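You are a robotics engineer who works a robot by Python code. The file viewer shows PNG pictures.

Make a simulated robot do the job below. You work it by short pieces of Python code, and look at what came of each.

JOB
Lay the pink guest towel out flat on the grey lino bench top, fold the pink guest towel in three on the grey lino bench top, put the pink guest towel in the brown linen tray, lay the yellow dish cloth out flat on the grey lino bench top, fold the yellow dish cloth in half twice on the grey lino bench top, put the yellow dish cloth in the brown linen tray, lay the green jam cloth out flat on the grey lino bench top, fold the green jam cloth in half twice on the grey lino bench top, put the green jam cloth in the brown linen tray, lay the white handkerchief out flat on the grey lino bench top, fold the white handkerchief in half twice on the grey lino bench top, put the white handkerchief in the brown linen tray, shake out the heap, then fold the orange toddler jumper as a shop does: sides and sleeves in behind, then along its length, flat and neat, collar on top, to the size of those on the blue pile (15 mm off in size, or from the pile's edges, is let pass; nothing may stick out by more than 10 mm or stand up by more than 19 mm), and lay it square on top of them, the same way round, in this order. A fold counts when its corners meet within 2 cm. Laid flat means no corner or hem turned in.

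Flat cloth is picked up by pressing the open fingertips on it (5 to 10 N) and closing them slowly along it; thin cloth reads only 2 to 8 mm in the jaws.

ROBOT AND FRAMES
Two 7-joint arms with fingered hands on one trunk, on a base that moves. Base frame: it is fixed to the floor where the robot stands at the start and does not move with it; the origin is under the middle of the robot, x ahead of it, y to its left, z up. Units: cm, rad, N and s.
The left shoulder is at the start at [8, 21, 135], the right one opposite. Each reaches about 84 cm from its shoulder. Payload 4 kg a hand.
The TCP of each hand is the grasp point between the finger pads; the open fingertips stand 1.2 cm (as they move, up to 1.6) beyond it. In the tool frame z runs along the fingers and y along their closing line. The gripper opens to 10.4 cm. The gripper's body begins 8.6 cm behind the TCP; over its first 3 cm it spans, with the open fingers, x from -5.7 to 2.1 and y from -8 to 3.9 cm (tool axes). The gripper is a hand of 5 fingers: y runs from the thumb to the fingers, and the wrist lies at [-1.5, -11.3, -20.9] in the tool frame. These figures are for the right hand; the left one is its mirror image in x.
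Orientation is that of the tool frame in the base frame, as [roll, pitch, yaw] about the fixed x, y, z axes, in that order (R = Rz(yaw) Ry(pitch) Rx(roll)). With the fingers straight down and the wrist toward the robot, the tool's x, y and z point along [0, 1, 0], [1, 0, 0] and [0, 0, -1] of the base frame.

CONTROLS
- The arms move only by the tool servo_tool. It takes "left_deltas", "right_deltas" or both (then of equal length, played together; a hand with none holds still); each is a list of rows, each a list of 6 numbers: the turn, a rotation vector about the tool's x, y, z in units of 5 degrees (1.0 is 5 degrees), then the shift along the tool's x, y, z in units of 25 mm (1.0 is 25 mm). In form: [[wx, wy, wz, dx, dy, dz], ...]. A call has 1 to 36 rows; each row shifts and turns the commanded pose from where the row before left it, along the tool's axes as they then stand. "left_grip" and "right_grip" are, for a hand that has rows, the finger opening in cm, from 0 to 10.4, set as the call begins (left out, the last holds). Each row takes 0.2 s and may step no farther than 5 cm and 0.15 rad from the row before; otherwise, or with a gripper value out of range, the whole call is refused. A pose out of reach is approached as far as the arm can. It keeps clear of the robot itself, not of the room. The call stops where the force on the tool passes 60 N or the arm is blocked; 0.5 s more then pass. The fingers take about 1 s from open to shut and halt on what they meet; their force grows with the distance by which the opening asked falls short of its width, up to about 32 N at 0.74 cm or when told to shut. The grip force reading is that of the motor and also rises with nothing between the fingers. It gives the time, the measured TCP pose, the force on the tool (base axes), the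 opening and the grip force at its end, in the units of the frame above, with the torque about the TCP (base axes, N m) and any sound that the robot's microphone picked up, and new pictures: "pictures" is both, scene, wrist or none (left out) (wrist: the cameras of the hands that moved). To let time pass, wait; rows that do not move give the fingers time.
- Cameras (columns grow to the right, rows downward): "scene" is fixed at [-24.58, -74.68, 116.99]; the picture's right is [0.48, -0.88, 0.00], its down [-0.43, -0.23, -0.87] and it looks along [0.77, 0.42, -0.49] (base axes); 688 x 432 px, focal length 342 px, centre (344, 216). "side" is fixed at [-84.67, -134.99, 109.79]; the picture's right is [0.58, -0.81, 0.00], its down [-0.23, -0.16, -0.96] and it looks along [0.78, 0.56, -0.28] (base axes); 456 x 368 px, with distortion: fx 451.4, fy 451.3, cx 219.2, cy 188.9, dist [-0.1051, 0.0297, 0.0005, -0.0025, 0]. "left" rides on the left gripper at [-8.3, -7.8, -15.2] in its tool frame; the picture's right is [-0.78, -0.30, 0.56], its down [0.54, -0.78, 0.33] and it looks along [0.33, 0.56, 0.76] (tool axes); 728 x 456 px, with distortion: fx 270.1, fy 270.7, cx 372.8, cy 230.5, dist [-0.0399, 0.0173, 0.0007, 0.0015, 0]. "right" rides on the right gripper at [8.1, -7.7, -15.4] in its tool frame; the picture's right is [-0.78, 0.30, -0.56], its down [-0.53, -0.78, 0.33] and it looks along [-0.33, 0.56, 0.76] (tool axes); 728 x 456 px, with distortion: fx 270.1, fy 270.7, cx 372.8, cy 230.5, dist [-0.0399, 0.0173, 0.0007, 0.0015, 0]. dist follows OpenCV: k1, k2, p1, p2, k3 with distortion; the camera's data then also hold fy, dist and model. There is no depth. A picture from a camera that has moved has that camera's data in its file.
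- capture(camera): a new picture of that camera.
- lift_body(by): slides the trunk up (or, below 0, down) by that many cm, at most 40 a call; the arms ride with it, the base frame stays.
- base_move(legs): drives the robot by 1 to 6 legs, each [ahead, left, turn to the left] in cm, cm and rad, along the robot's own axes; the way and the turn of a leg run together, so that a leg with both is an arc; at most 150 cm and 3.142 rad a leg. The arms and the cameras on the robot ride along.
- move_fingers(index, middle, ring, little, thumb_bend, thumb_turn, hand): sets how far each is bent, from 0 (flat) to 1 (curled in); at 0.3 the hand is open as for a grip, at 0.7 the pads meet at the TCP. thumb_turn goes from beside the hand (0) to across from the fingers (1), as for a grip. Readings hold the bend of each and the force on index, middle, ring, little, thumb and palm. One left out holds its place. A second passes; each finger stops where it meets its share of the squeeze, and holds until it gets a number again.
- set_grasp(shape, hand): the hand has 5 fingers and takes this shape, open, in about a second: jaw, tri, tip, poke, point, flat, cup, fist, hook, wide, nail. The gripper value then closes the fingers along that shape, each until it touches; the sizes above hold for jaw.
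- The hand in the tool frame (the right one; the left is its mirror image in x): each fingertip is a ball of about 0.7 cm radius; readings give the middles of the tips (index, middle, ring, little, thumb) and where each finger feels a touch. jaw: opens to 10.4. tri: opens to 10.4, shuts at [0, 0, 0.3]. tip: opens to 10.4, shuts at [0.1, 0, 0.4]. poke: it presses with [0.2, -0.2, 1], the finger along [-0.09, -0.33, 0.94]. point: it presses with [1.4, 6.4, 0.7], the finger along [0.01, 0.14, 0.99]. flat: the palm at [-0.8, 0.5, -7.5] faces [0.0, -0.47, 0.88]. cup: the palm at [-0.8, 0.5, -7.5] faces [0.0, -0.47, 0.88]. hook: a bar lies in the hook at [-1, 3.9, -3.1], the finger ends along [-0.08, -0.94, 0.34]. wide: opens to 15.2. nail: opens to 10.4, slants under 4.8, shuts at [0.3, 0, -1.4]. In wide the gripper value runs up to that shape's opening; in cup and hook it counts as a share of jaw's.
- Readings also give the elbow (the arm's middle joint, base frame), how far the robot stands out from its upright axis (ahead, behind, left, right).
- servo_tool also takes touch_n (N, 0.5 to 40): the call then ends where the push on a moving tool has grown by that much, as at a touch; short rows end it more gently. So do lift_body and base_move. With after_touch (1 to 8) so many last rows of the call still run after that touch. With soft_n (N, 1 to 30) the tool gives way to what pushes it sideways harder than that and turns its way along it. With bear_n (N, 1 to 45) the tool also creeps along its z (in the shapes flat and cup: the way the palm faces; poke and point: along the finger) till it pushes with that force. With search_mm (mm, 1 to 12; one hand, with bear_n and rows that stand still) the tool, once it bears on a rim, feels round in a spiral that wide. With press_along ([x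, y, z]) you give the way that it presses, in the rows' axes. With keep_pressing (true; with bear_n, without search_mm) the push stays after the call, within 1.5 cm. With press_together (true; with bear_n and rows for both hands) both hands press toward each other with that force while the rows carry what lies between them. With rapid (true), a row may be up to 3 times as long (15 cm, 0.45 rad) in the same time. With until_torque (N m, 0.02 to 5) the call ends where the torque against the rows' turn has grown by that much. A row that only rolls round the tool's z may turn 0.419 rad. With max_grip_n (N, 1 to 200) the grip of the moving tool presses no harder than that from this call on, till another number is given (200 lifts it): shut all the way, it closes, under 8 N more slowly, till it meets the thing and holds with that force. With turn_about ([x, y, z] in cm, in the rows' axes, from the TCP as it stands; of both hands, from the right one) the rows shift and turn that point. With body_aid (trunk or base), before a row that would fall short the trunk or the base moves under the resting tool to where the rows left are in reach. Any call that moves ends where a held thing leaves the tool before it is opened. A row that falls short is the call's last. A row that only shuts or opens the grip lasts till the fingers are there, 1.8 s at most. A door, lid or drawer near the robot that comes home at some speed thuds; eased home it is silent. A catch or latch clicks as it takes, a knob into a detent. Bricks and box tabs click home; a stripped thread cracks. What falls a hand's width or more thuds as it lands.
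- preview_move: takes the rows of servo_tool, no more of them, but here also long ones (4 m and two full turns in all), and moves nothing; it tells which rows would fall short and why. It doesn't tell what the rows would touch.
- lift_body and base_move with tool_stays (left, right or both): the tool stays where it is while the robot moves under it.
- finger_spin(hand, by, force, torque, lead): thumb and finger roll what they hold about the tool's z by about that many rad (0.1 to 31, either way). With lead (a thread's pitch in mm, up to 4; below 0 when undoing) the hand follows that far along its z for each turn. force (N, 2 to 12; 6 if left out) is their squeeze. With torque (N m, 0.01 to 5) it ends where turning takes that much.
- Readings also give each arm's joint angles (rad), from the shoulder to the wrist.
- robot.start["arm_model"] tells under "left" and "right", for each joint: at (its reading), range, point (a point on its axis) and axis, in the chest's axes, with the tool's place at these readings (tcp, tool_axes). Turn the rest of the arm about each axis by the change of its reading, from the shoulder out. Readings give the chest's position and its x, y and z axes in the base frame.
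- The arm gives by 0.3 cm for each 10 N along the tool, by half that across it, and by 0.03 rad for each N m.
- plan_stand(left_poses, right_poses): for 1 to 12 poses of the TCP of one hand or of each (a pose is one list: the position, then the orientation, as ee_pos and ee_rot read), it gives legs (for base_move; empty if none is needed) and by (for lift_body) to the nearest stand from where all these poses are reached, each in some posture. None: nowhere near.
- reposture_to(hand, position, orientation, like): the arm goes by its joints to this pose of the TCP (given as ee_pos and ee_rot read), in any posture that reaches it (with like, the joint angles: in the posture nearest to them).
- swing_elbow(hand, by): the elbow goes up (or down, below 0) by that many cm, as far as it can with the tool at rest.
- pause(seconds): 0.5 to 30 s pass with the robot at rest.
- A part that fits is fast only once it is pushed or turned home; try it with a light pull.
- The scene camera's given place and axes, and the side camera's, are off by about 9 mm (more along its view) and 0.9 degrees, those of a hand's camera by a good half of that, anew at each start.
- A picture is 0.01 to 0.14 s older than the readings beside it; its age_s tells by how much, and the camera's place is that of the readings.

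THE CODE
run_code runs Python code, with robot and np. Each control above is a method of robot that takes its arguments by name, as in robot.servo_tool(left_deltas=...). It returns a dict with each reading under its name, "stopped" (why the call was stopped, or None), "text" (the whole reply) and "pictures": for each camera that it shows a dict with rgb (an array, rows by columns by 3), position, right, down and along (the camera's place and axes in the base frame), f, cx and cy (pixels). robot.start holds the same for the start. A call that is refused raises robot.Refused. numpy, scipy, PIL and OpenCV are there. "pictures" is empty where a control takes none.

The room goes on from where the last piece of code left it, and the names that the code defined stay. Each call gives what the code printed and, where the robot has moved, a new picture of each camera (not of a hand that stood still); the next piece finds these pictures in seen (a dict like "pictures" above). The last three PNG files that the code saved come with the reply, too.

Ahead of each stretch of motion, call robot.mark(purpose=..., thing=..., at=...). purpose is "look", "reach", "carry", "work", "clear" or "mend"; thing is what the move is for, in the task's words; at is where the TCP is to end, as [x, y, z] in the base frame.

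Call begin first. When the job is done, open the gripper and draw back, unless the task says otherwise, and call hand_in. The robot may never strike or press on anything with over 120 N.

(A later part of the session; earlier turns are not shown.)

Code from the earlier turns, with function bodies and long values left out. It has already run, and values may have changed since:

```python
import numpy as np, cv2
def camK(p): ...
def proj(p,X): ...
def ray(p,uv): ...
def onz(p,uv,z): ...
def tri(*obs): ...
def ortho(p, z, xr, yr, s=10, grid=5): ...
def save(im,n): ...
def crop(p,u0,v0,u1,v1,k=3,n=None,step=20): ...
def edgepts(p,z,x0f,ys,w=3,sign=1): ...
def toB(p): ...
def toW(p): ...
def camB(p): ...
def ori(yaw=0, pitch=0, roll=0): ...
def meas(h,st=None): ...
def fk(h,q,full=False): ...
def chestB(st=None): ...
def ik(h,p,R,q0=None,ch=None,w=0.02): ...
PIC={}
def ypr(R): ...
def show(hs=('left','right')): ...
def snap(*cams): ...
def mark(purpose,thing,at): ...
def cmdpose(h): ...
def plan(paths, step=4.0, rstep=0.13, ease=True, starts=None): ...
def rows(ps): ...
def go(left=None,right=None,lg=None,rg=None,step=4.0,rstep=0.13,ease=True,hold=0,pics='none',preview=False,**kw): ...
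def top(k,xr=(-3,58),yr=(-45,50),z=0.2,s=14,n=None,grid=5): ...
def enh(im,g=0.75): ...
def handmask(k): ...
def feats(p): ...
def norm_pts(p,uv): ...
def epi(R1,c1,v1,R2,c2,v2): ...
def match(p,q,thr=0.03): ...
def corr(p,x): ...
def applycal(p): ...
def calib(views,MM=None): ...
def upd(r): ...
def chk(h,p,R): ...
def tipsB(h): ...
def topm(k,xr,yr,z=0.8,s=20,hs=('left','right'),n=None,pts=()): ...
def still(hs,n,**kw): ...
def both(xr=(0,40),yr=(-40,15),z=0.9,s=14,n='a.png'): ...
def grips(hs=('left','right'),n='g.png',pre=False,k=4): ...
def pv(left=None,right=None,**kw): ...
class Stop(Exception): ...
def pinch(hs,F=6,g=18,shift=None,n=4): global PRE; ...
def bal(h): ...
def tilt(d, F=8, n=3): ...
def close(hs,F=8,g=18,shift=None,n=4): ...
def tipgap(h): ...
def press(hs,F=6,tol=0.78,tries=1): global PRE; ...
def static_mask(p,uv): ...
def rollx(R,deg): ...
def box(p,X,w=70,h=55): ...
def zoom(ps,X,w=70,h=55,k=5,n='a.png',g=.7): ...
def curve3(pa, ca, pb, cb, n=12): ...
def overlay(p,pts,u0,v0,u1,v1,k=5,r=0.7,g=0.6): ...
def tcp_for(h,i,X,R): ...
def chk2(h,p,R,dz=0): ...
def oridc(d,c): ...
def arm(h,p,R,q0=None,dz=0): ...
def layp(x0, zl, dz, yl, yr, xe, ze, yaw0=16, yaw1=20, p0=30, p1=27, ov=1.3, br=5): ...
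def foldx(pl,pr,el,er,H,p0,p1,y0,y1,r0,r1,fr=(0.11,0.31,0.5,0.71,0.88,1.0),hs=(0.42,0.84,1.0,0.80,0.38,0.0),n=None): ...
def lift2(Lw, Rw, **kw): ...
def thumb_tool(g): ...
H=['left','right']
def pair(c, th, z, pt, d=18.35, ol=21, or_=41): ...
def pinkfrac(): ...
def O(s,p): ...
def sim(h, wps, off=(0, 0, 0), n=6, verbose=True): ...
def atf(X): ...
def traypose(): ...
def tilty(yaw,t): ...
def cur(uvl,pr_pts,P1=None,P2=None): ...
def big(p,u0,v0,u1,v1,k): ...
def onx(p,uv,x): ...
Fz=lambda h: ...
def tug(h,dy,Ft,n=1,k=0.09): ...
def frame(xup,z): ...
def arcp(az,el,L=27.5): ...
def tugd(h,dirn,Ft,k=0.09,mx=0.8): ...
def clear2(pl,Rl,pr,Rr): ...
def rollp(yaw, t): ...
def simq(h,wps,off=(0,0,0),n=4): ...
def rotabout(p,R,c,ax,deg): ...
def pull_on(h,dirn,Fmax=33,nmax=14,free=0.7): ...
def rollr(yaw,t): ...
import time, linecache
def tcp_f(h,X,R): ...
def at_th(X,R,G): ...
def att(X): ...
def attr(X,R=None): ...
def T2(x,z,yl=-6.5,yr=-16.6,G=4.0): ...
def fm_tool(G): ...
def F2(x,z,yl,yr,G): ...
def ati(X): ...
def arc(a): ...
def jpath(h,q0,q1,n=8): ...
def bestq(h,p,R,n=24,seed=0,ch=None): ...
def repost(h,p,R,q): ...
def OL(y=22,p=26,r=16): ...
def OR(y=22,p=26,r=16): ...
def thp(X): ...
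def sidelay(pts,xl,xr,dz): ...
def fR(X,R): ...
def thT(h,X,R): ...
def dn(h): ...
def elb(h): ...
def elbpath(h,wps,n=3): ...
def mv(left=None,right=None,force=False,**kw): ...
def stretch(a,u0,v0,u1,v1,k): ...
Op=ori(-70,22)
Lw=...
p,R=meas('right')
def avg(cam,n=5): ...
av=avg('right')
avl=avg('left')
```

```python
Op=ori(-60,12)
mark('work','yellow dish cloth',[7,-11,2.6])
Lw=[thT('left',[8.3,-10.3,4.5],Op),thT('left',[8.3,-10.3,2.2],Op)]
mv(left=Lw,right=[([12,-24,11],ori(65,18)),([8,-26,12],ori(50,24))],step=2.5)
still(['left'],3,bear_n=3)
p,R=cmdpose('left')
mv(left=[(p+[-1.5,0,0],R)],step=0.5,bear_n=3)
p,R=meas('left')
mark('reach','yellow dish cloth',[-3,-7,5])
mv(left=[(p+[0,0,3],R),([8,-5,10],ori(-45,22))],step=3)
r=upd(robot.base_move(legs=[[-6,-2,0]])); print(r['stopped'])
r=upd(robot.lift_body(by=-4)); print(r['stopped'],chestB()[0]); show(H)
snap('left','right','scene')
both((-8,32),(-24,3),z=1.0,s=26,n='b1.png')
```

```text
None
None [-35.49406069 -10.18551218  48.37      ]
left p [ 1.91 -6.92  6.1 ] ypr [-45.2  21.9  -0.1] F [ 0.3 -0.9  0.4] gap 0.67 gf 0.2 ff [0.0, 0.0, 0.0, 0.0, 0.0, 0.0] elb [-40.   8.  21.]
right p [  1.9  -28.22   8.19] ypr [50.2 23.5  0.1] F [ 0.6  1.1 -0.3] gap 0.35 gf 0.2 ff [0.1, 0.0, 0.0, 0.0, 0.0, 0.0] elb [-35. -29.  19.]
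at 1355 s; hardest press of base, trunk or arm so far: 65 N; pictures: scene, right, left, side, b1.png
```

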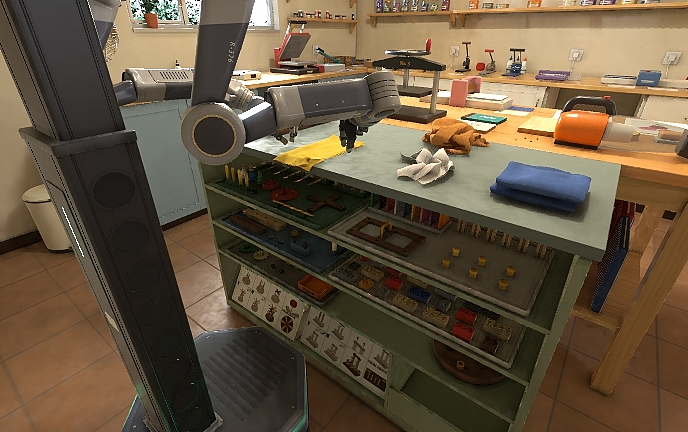

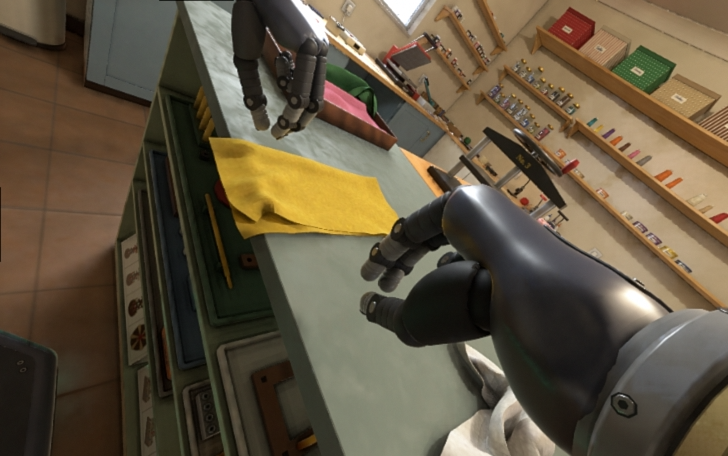

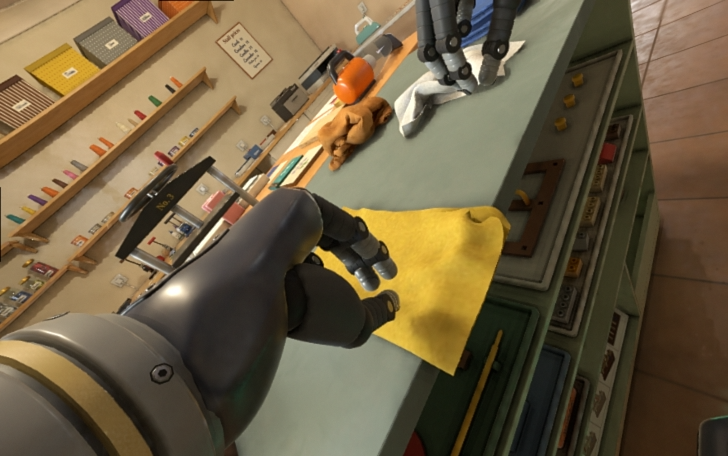

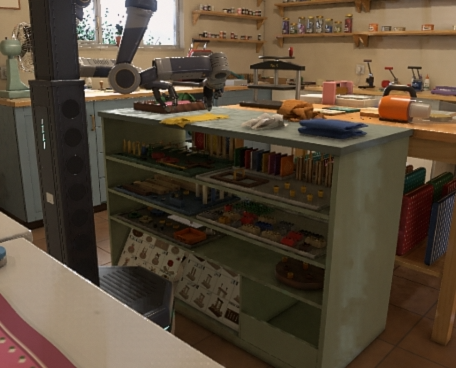

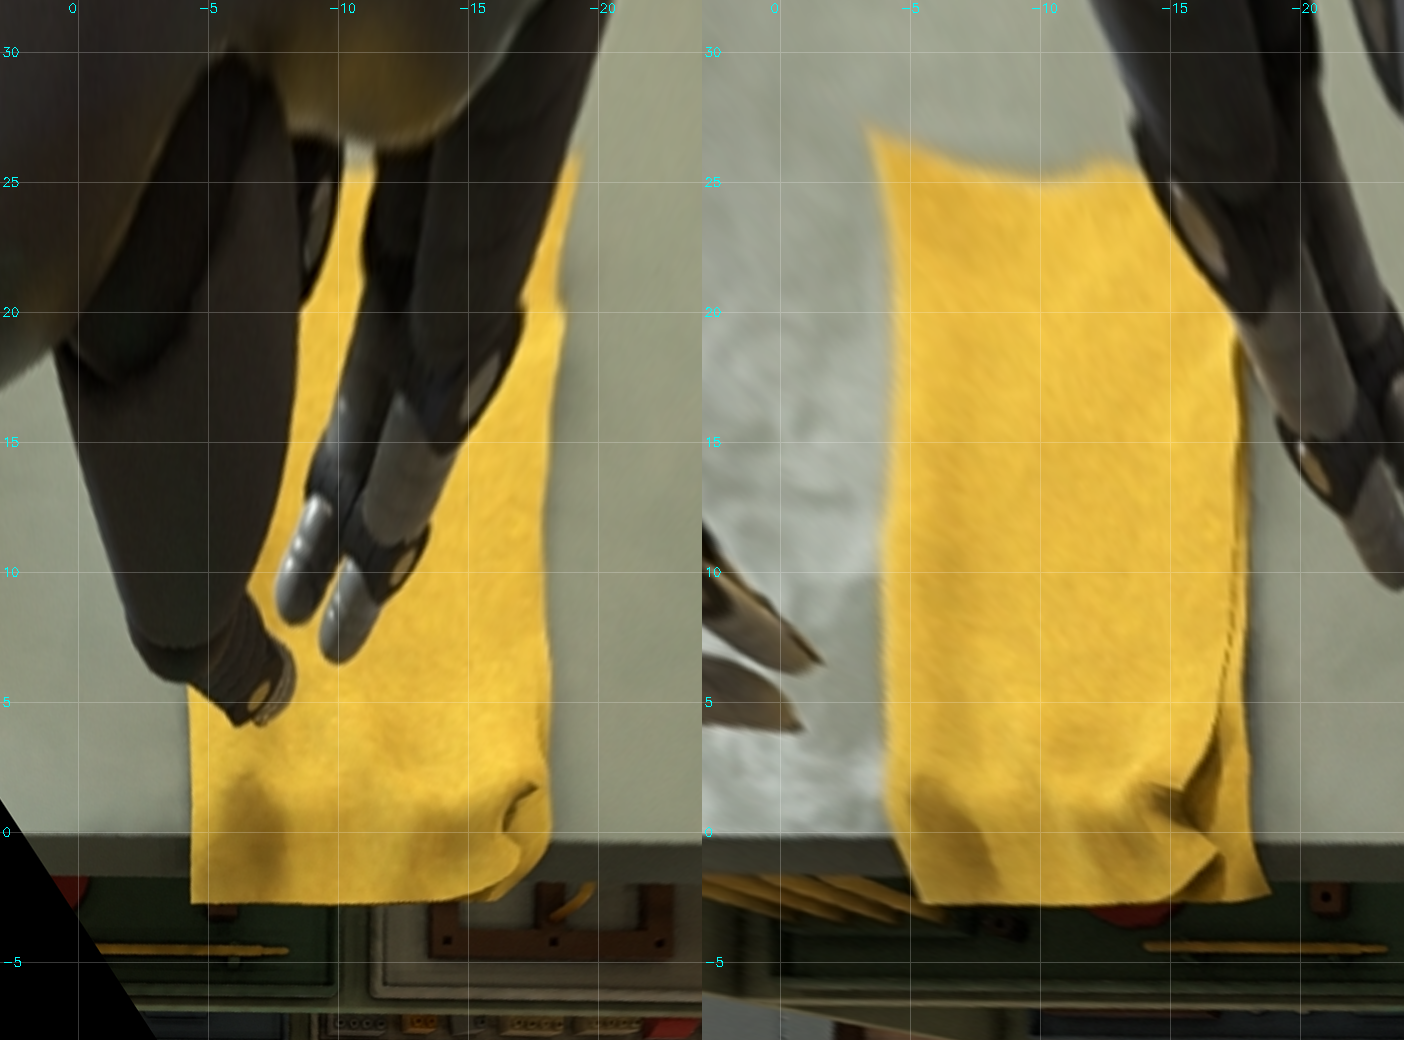

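```python
Ol,Or=ori(-36,38),ori(36,38); G=5.0; yl,yr=-6.1,-15.2
W=[T2(-5.5,3.0,yl+0.5,yr-2,G),T2(-4.6,-1.7,yl,yr,G),T2(-1.35,-1.7,yl,yr,G)]
Lw=[w[0] for w in W]; Rw=[w[1] for w in W]
print([round(clear2(*a,*b)[0],1) for a,b in W],simq('left',Lw),simq('right',Rw), (Lw[-1][0]+Ol@fm_tool(G)).round(1))
mark('reach','yellow dish cloth',Lw[-1][0])
mv(left=Lw[:2],right=Rw[:2],lg=G,rg=G,step=3)
mv(left=Lw[2:],right=Rw[2:],step=1.2)
show(H); print(tipsB('left')[[0,1,4]].round(1),tipsB('right')[[0,1,4]].round(1)); grips(H,'a1.png')
```

```text
[np.float64(4.1), np.float64(1.6), np.float64(1.6)] (0.0, np.float64(0.44), array([-43.,   6.,  23.]), array([ 0.36, -0.52, -0.29,  1.55,  1.66, -0.65, -2.08])) (0.0, np.float64(0.44), array([-43., -24.,  23.]), array([ 0.47, -0.53, -0.29,  1.55,  1.59, -0.74, -2.07])) [ 2.8 -9.1  2.3]
left elbow rel. chest [-10.  14. -23.]
Traceback (most recent call last):
  File "code450", line 6, in <module>
    mv(left=Lw[:2],right=Rw[:2],lg=G,rg=G,step=3)
    ~~^^^^^^^^^^^^^^^^^^^^^^^^^^^^^^^^^^^^^^^^^^^
  File "code443", line 13, in mv
    if d.min()<17: print(h,'elbow rel. chest',E[d.argmin()].round(0)); raise Stop('elbow near trunk')
                                                                       ^^^^^^^^^^^^^^^^^^^^^^^^^^^^^^
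Stop: elbow near trunk
at 1355 s; hardest press of base, trunk or arm so far: 65 N; pictures: none, as the robot has not moved
```

```python
r=upd(robot.base_move(legs=[[-5.5,-0.4,0]])); print(r['stopped'],chestB()[0])
G=5.4
W=[T2(-5.8,1.5,yl+0.3,yr-2,G),T2(-4.6,-1.7,yl,yr,G),T2(-1.35,-1.7,yl,yr,G)]
Lw=[w[0] for w in W]; Rw=[w[1] for w in W]
print(simq('left',Lw),simq('right',Rw), (Lw[-1][0]+Ol@fm_tool(G)).round(1))
mv(left=Lw[:2],right=Rw[:2],lg=G,rg=G,step=3)
mv(left=Lw[2:],right=Rw[2:],step=1.2)
show(H); print(tipsB('left')[[0,1,4]].round(1),tipsB('right')[[0,1,4]].round(1)); grips(H,'a1.png')
```

```text
None [-41.11802777 -10.69999674  48.29      ]
(0.0, np.float64(0.64), array([-44.,   7.,  20.]), array([ 0.33, -0.33, -0.34,  1.47,  1.61, -0.58, -1.93])) (0.0, np.float64(0.64), array([-44., -28.,  20.]), array([ 0.34, -0.33, -0.34,  1.47,  1.61, -0.58, -1.93])) [ 3.  -9.3  2.5]
left elbow rel. chest [ -8.  17. -25.]
Traceback (most recent call last):
  File "code451", line 6, in <module>
    mv(left=Lw[:2],right=Rw[:2],lg=G,rg=G,step=3)
    ~~^^^^^^^^^^^^^^^^^^^^^^^^^^^^^^^^^^^^^^^^^^^
  File "code443", line 13, in mv
    if d.min()<17: print(h,'elbow rel. chest',E[d.argmin()].round(0)); raise Stop('elbow near trunk')
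                                                                       ^^^^^^^^^^^^^^^^^^^^^^^^^^^^^^
Stop: elbow near trunk
at 1357 s; hardest press of base, trunk or arm so far: 65 N; pictures: scene, right, left, side
```

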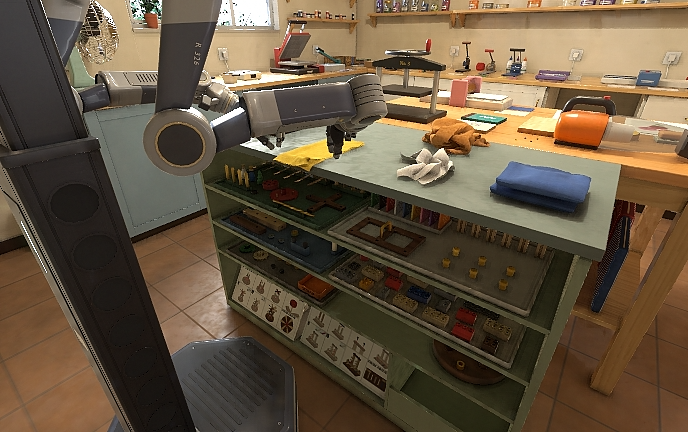

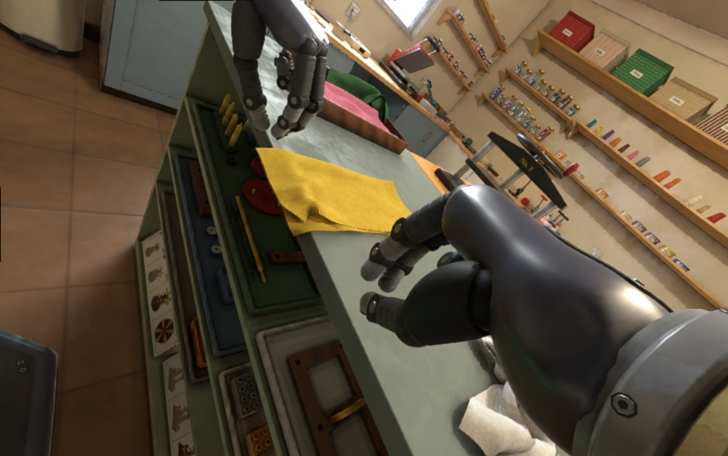

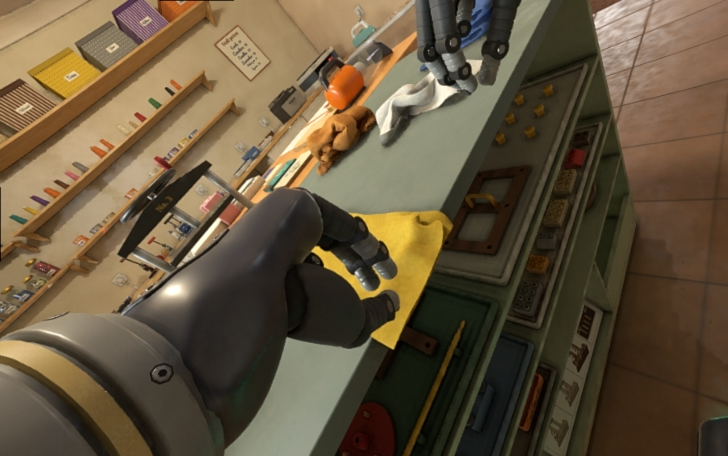

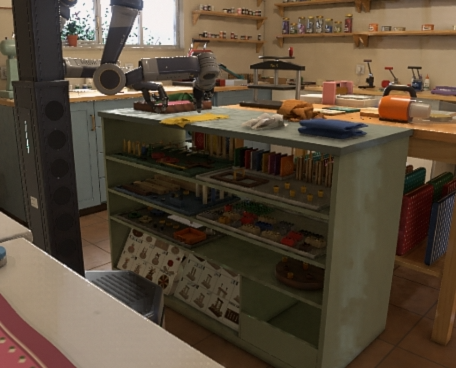

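```python
def mv(left=None,right=None,force=False,**kw):
    for h,w,s in (('left',left,1),('right',right,-1)):
        if w is not None and not force:
            E=elbpath(h,w); d=np.hypot(np.maximum(E[:,0]+4,0),E[:,1]*s)
            if d.min()<15.8: print(h,'elbow rel. chest',E[d.argmin()].round(0)); raise Stop('elbow near trunk')
    if not pv(left,right,**kw): raise Stop('out of reach')
    return go(left,right,**kw)
mv(left=Lw[:2],right=Rw[:2],lg=G,rg=G,step=3)
mv(left=Lw[2:],right=Rw[2:],step=1.2)
show(H); print(tipsB('left')[[0,1,4]].round(1),tipsB('right')[[0,1,4]].round(1)); grips(H,'a1.png')
```

```text
left p [ 0.41 -7.59  0.79] ypr [-36.1  37.6   0.1] F [-1.  -0.   0.1] gap 5.31 gf 0.0 ff [0.0, 0.0, 0.0, 0.0, 0.0, 0.1] elb [-44.   8.  20.]
right p [  0.8  -13.76   0.55] ypr [36.  37.7  0.3] F [-1.  -0.2 -0.8] gap 5.02 gf 0.1 ff [0.1, 0.0, 0.0, 0.0, 0.0, 0.0] elb [-44. -29.  20.]
[[ 2.3 -9.9  2.5]
 [ 3.3 -8.5  2.5]
 [-1.7 -6.1 -1.6]] [[  2.6 -11.4   2.3]
 [  3.7 -12.8   2.4]
 [ -1.3 -15.2  -1.9]]
at 1360 s; hardest press of base, trunk or arm so far: 65 N; pictures: scene, right, left, side, a1.png
```

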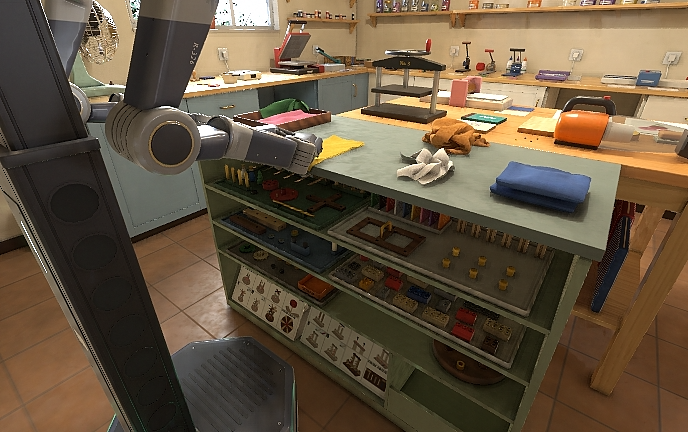

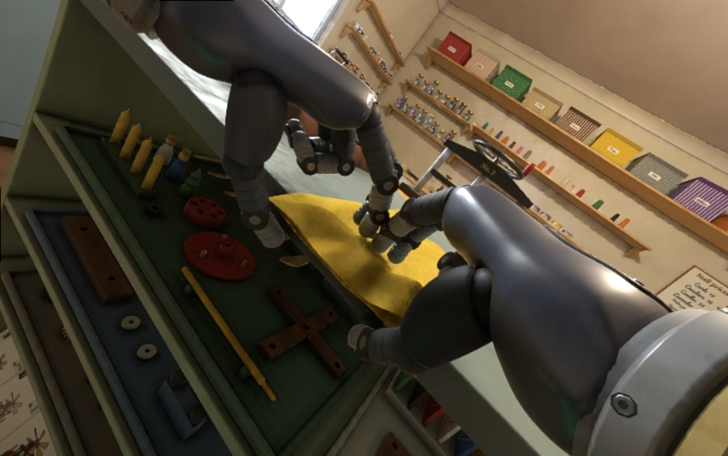

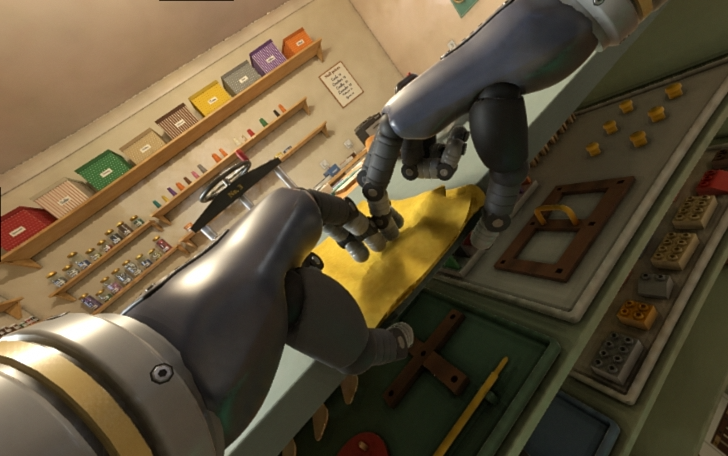

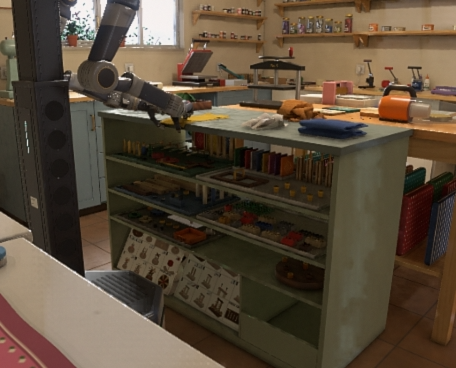

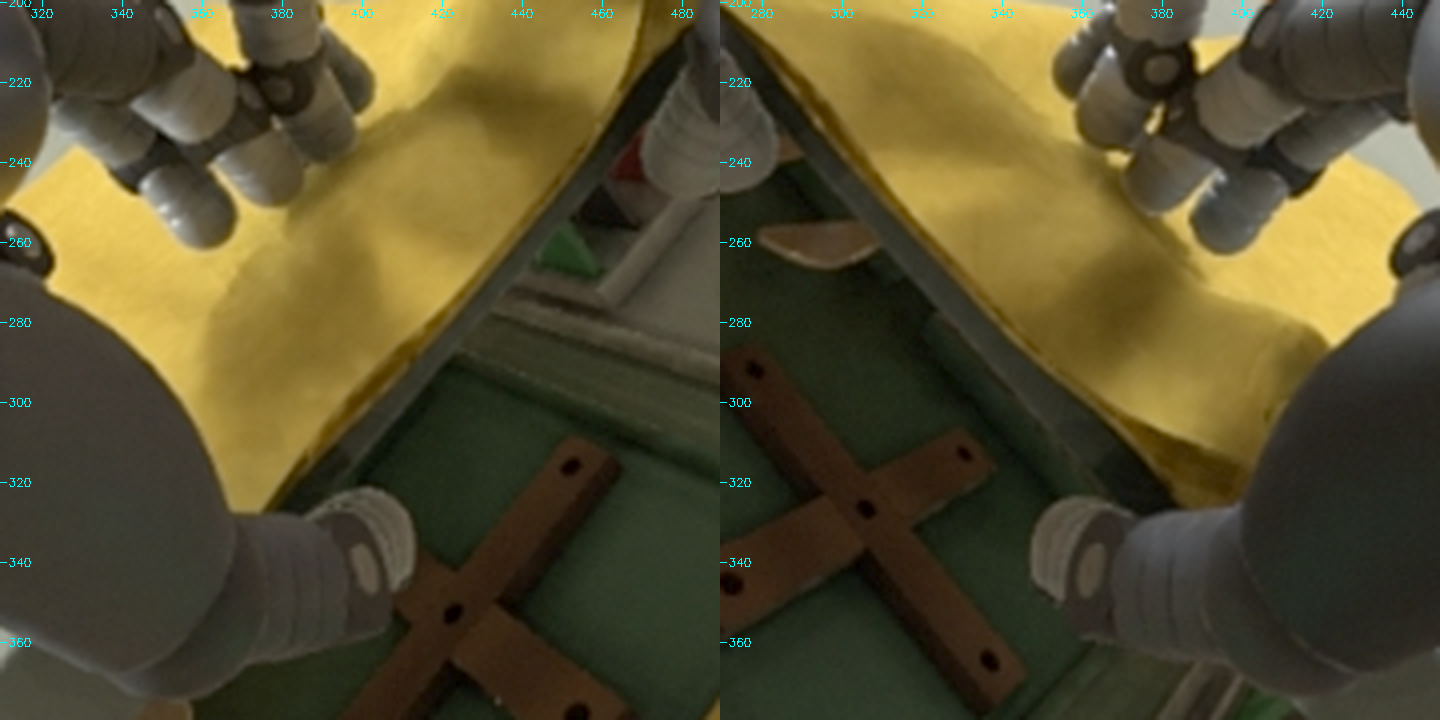

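```python
def edgeclose(x,z,yl,yr,G0,hs=('left','right')):
    a,b=T2(x,z-0.6,yl,yr,G0)
    kw={}
    if 'left' in hs: kw['left']=[a]
    if 'right' in hs: kw['right']=[b]
    mv(**kw,step=1.0)
    kw={}
    if 'left' in hs: kw['left']=[(np.array([x,yl,z])-Ol@np.array([0,-0.75,0.3]),Ol)]; kw['lg']=0
    if 'right' in hs: kw['right']=[(np.array([x,yr,z])-Or@np.array([0,-0.75,0.3]),Or)]; kw['rg']=0
    mv(**kw,step=0.6,max_grip_n=10,hold=6,ease=False)
mark('work','yellow dish cloth',[-0.7,-10.6,2.1])
edgeclose(-1.2,1.5,yl,yr,5.4)
show(H); print(tipgap('left'),tipgap('right'),tipsB('left')[[0,1,4]].round(1),tipsB('right')[[0,1,4]].round(1)); grips(H,'a1.png')
both((-8,32),(-24,3),z=1.0,s=26,n='b1.png')
```

```text
left p [-0.81 -6.33  2.44] ypr [-35.9  38.3  -0.1] F [ 0.5 -0.8  1.6] gap 0.02 gf 9.0 ff [0.1, 0.1, 0.2, 0.0, 0.0, 0.0] elb [-46.   8.  21.]
right p [ -1.06 -14.94   2.19] ypr [35.9 38.1 -0.1] F [0.1 0.  0.9] gap 0.0 gf 10.3 ff [0.0, 0.0, 0.0, 0.0, 0.0, 0.0] elb [-46. -29.  21.]
[1.6, 1.66] [1.3, 1.56] [[-1.  -7.5  2.2]
 [ 0.2 -6.1  2.1]
 [-1.4 -5.9  1.2]] [[ -1.1 -13.8   2. ]
 [  0.3 -15.3   2.1]
 [ -1.3 -15.3   1.2]]
at 1364 s; hardest press of base, trunk or arm so far: 65 N; pictures: scene, right, left, side, a1.png, b1.png
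```

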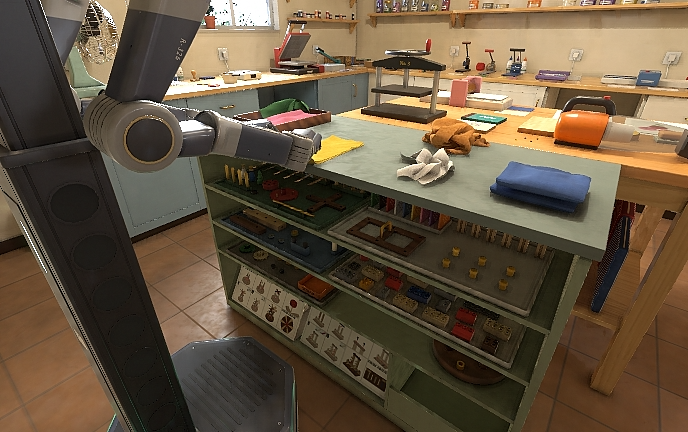

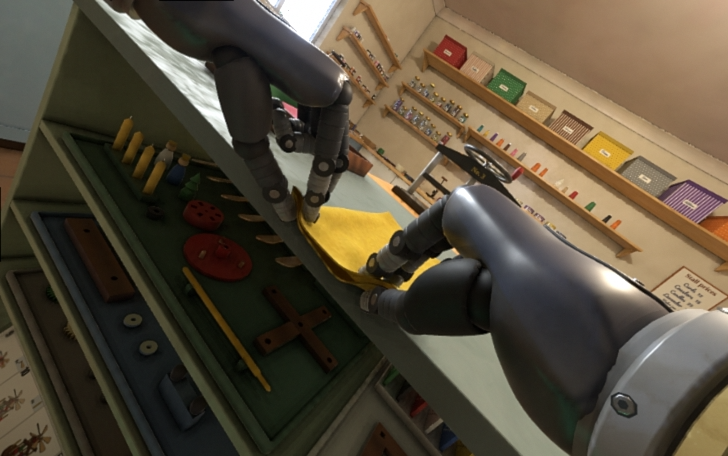

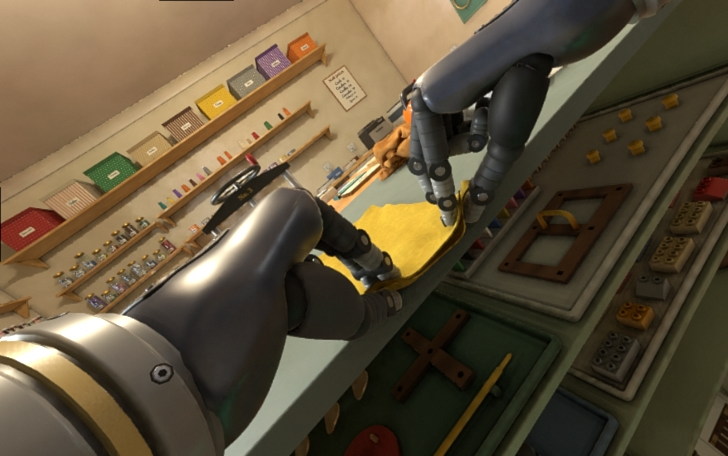

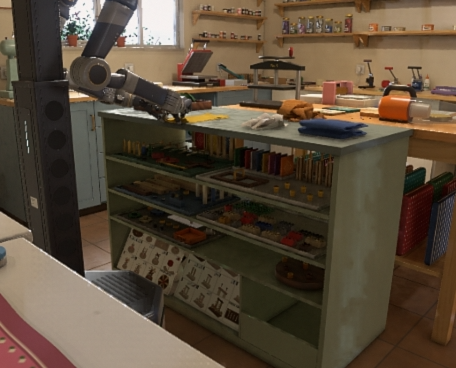

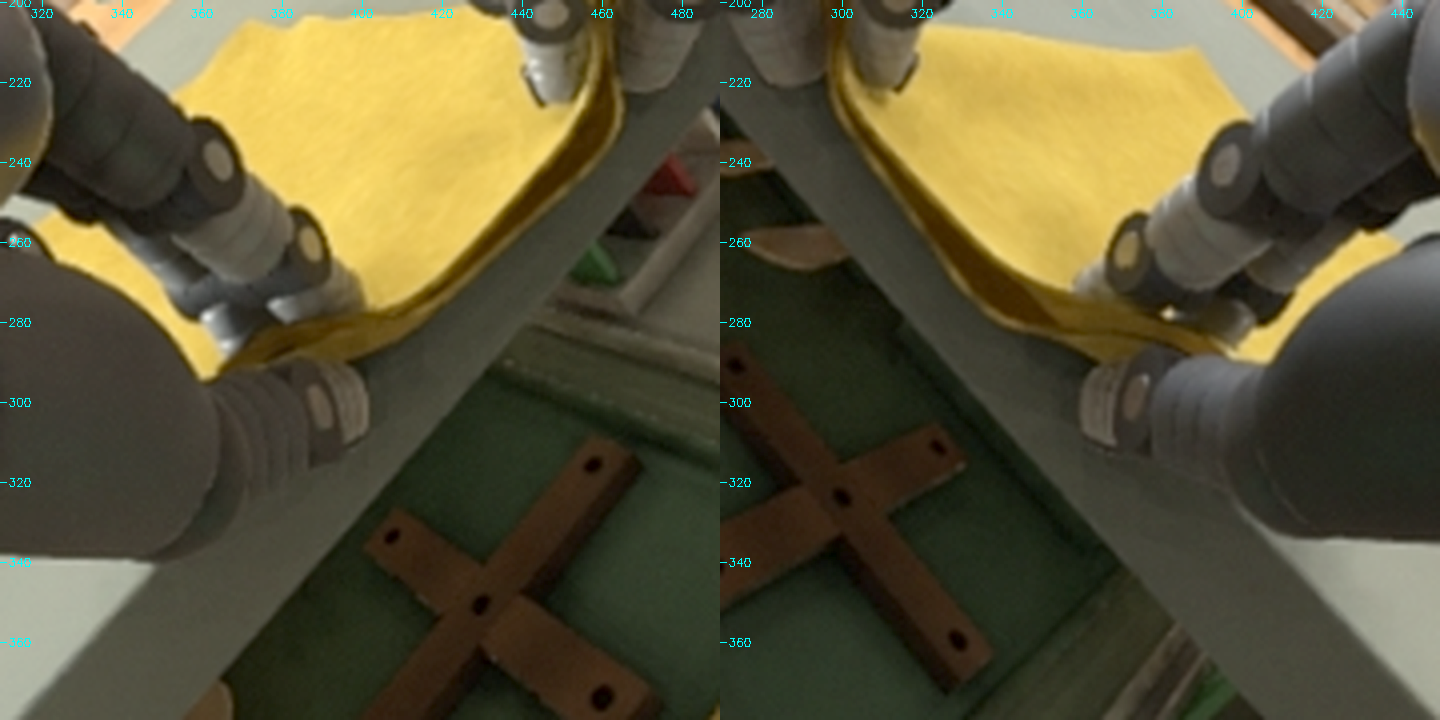

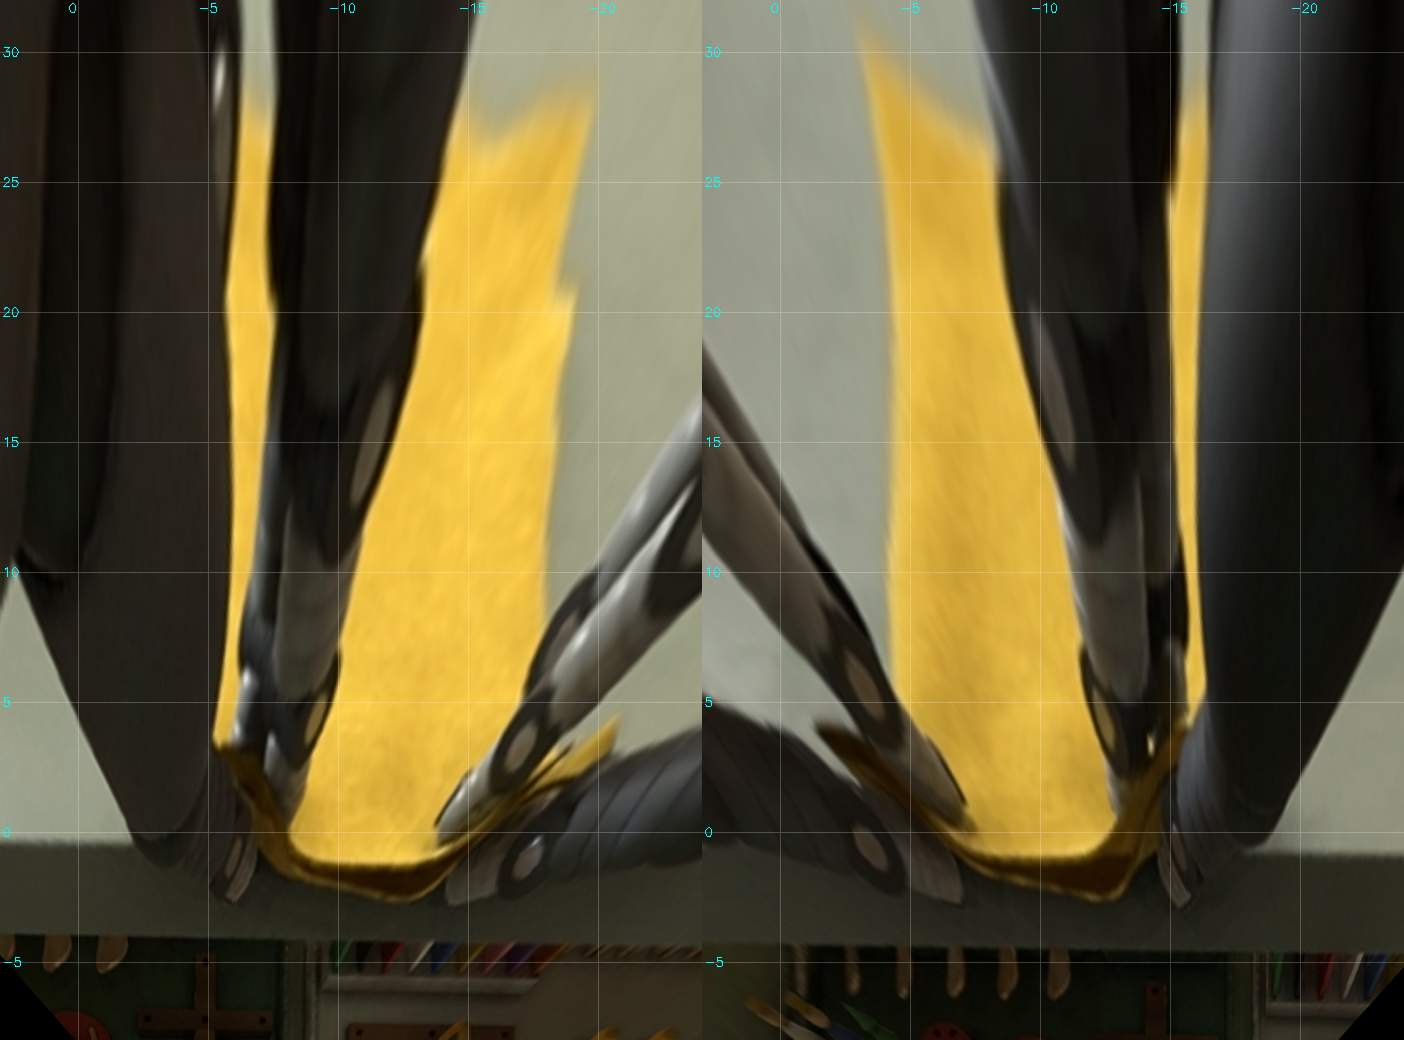

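```python
pl,pr=meas('left')[0],meas('right')[0]
W=foldx(pl,pr,[20.4,-6.7,3.6],[20.2,-15.7,3.6],7.2,38,12,36,22,0,22)
print([p.round(1) for p,_ in W['left']],[round(clear2(*a,*b)[0],1) for a,b in zip(W['left'],W['right'])],simq('left',W['left']),simq('right',W['right']))
mark('work','yellow dish cloth',[20.3,-11.2,3.6])
lift2(W['left'][:5],W['right'][:5],step=2.0)
upd(robot.pause(seconds=0.5)); show(H); snap('left','right','scene')
both((0,32),(-24,3),z=1.0,s=30,n='b1.png')
save(np.hstack([crop(PIC['left'],300,150,620,456,3),crop(PIC['right'],130,150,450,456,3)]),'a1.png')
```

```text
[array([ 1.5, -6.4,  5.6]), array([ 5.8, -6.4,  8.8]), array([ 9.8, -6.5, 10.2]), array([14.2, -6.6,  9. ]), array([17.9, -6.7,  6.2]), array([20.4, -6.7,  3.6])] [np.float64(4.0), np.float64(4.3), np.float64(4.8), np.float64(5.3), np.float64(5.3), np.float64(5.4)] (0.0, np.float64(0.78), array([-20.,  12.,  22.]), array([ 0.08,  0.54, -0.29,  0.92,  0.89, -0.76, -0.51])) (0.0, np.float64(0.77), array([-20., -34.,  21.]), array([ 0.11,  0.53, -0.28,  0.94,  0.89, -0.79, -0.54]))
left p [17.76 -6.67  5.85] ypr [-22.2  12.1 -21.8] F [ 0.6 -1.5  0.8] gap 0.02 gf 9.8 ff [0.0, 0.0, 0.0, 0.0, 0.1, 0.0] elb [-23.  12.  20.]
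right p [ 17.93 -15.76   6.25] ypr [21.9 12.  21.8] F [ 0.6  0.7 -0.2] gap 0.0 gf 9.9 ff [0.1, 0.0, 0.1, 0.0, 0.0, 0.1] elb [-23. -33.  20.]
at 1368 s; hardest press of base, trunk or arm so far: 65 N; pictures: scene, right, left, side, b1.png, a1.png
```

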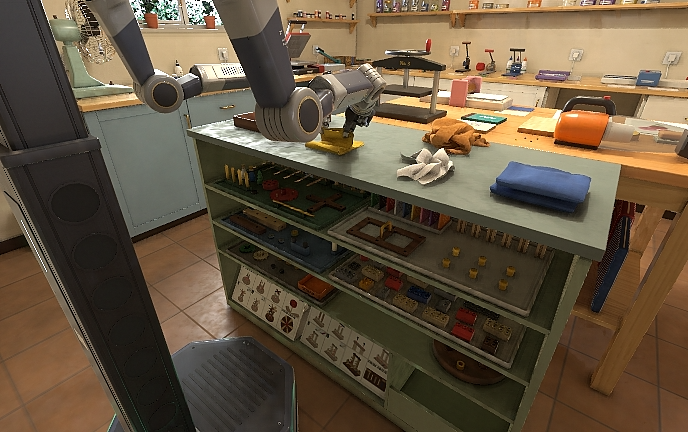

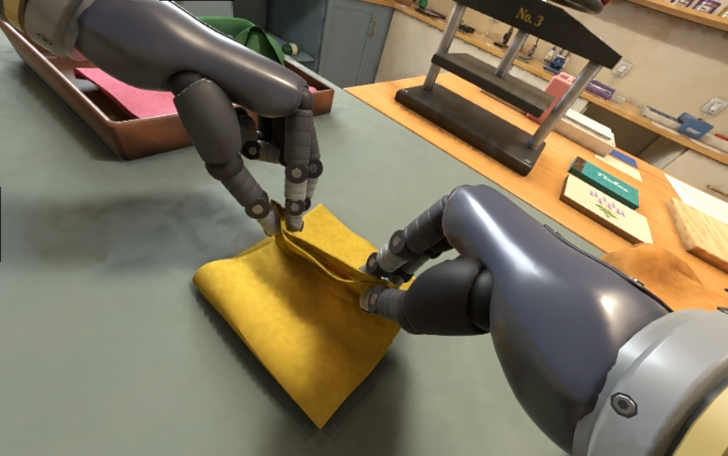

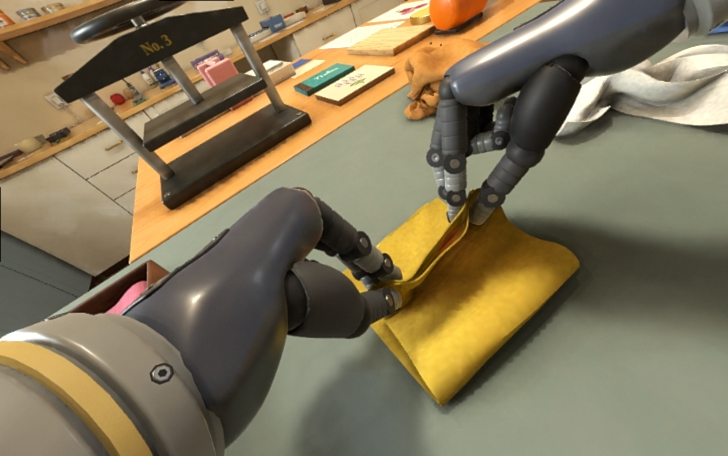

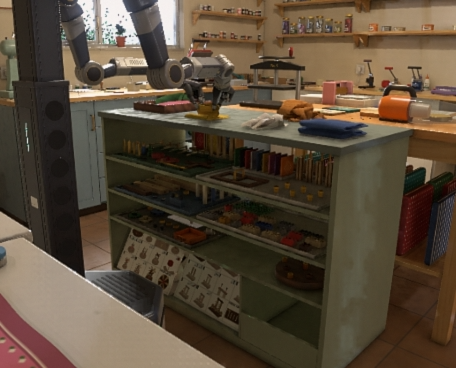

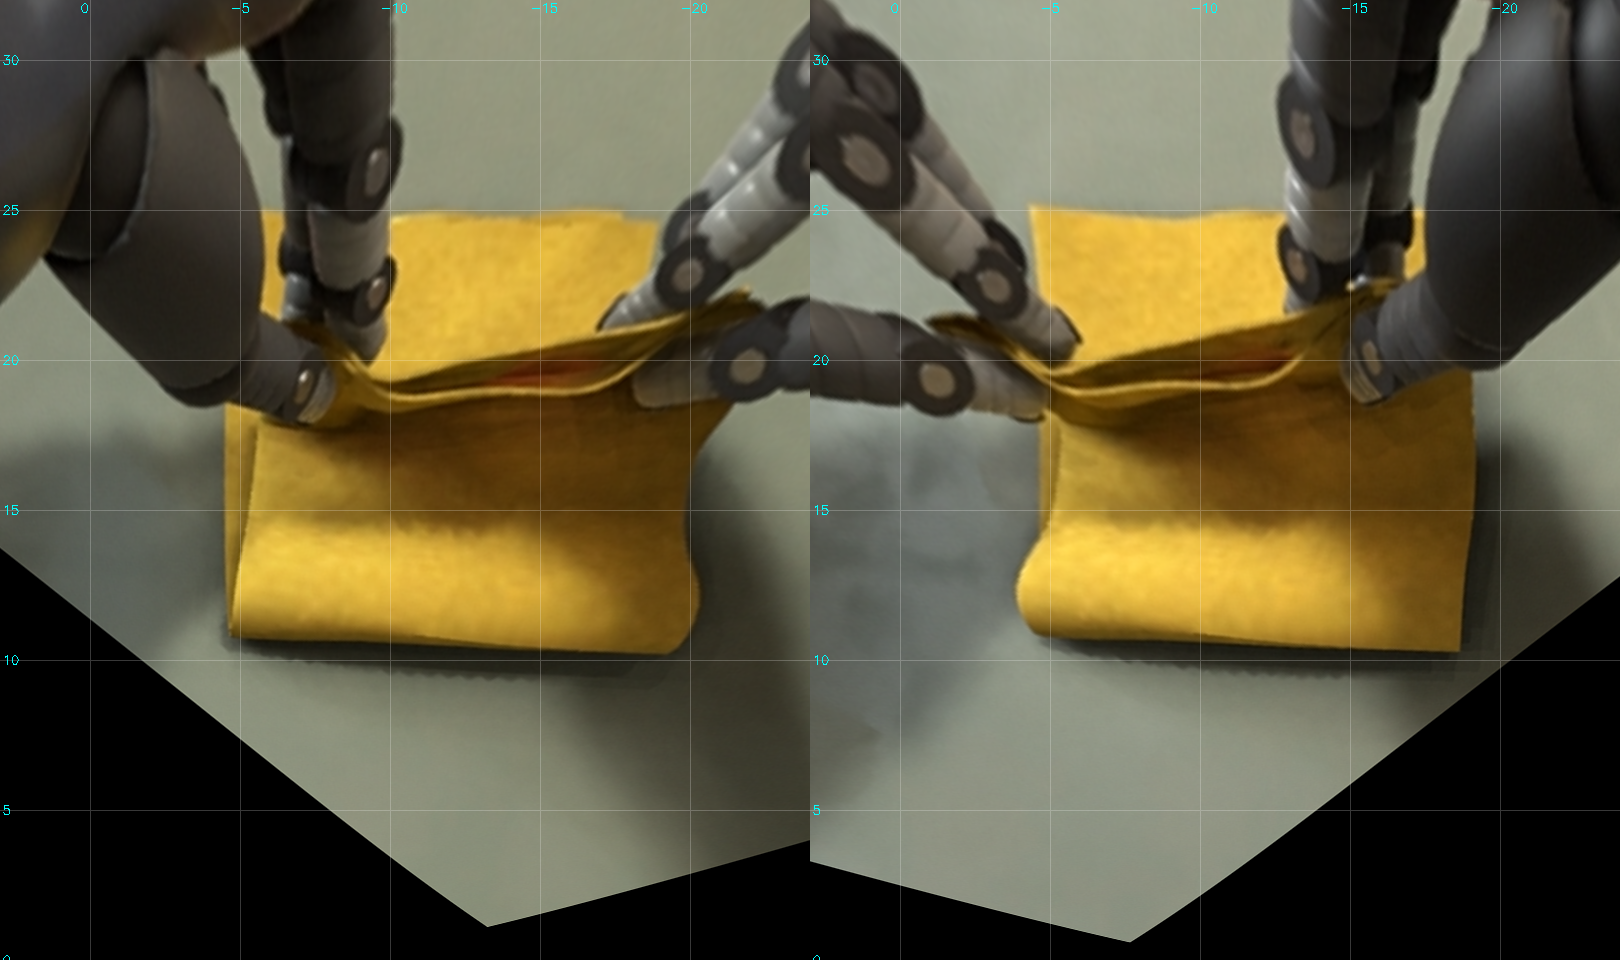

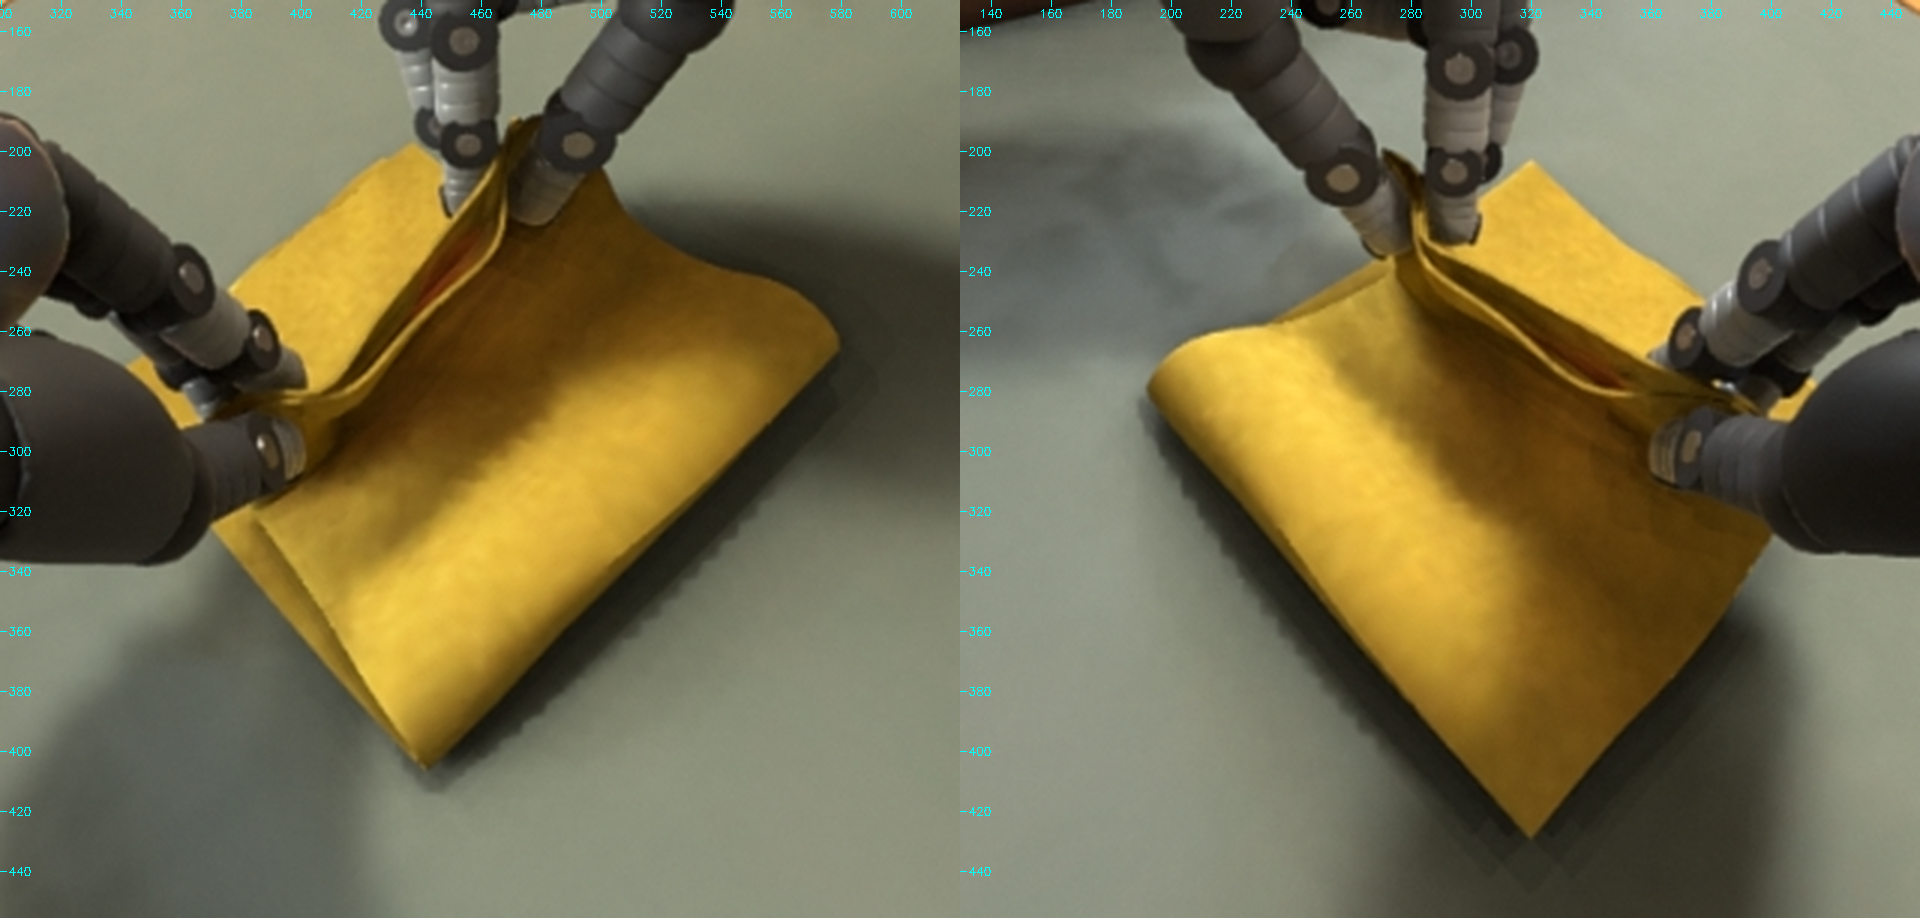

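```python
L,Rr=PIC['left'],PIC['right']
cL=curve3(Rr,[(192,280),(196,271),(207,263),(232,257),(255,245),(274,235)],L,[(441,406),(430,388),(415,360),(400,338),(385,320),(372,305),(365,295)],n=8); print(cL.round(1))
cR=curve3(L,[(579,266),(575,255),(562,245),(535,238),(515,226),(503,210)],Rr,[(320,429),(345,398),(370,370),(390,342),(402,323),(415,305)],n=8); print(cR.round(1))
print(tri((Rr,(271,200)),(L,(371,289))),tri((L,(480,188)),(Rr,(402,289))),tri((L,(471,189)),(Rr,(383,278))))
```

```text
[[10.8 -4.6  1.1]
 [11.5 -4.8  2.1]
 [12.3 -5.   2.4]
 [13.3 -5.2  2.2]
 [14.3 -5.4  2.1]
 [15.3 -5.5  2.2]
 [16.5 -5.6  2.2]
 [17.7 -5.6  2.1]]
[[ 10.1 -18.6   1.8]
 [ 10.7 -18.6   2.8]
 [ 11.6 -18.7   3. ]
 [ 12.6 -18.8   2.6]
 [ 13.7 -18.9   2.1]
 [ 14.8 -19.    2.2]
 [ 15.8 -18.9   2.7]
 [ 16.6 -18.9   3.6]]
(array([17.13194258, -5.86899335,  6.85772209]), [0.02, 0.02]) (array([ 17.92385713, -17.40751754,   6.84008033]), [0.3, 0.3]) (array([ 17.44887697, -16.09722854,   7.61606737]), [0.02, 0.02])
at 1368 s; hardest press of base, trunk or arm so far: 65 N; pictures: none, as the robot has not moved
```

```python
Rl,Rr_=cmdpose('left')[1],cmdpose('right')[1]
Lw=[([18.6,-6.6,7.6],Rl),([19.8,-6.5,6.8],Rl)]; Rw=[([19.0,-15.5,7.9],Rr_),([20.9,-15.4,7.1],Rr_)]
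lift2(Lw,Rw,step=1.0)
upd(robot.pause(seconds=0.5)); show(H); snap('left','right','scene')
both((0,32),(-24,3),z=1.2,s=30,n='b1.png')
```

```text
left p [19.84 -6.47  6.97] ypr [-22.2  12.1 -21.8] F [ 0.2 -1.6 -0.1] gap 0.02 gf 10.0 ff [0.0, 0.0, 0.1, 0.0, 0.0, 0.0] elb [-20.  12.  21.]
right p [ 20.88 -15.43   6.96] ypr [21.9 12.  21.8] F [-0.8  0.6  0.7] gap 0.0 gf 9.5 ff [0.1, 0.0, 0.0, 0.0, 0.0, 0.0] elb [-19. -33.  21.]
at 1370 s; hardest press of base, trunk or arm so far: 65 N; pictures: scene, right, left, side, b1.png
```

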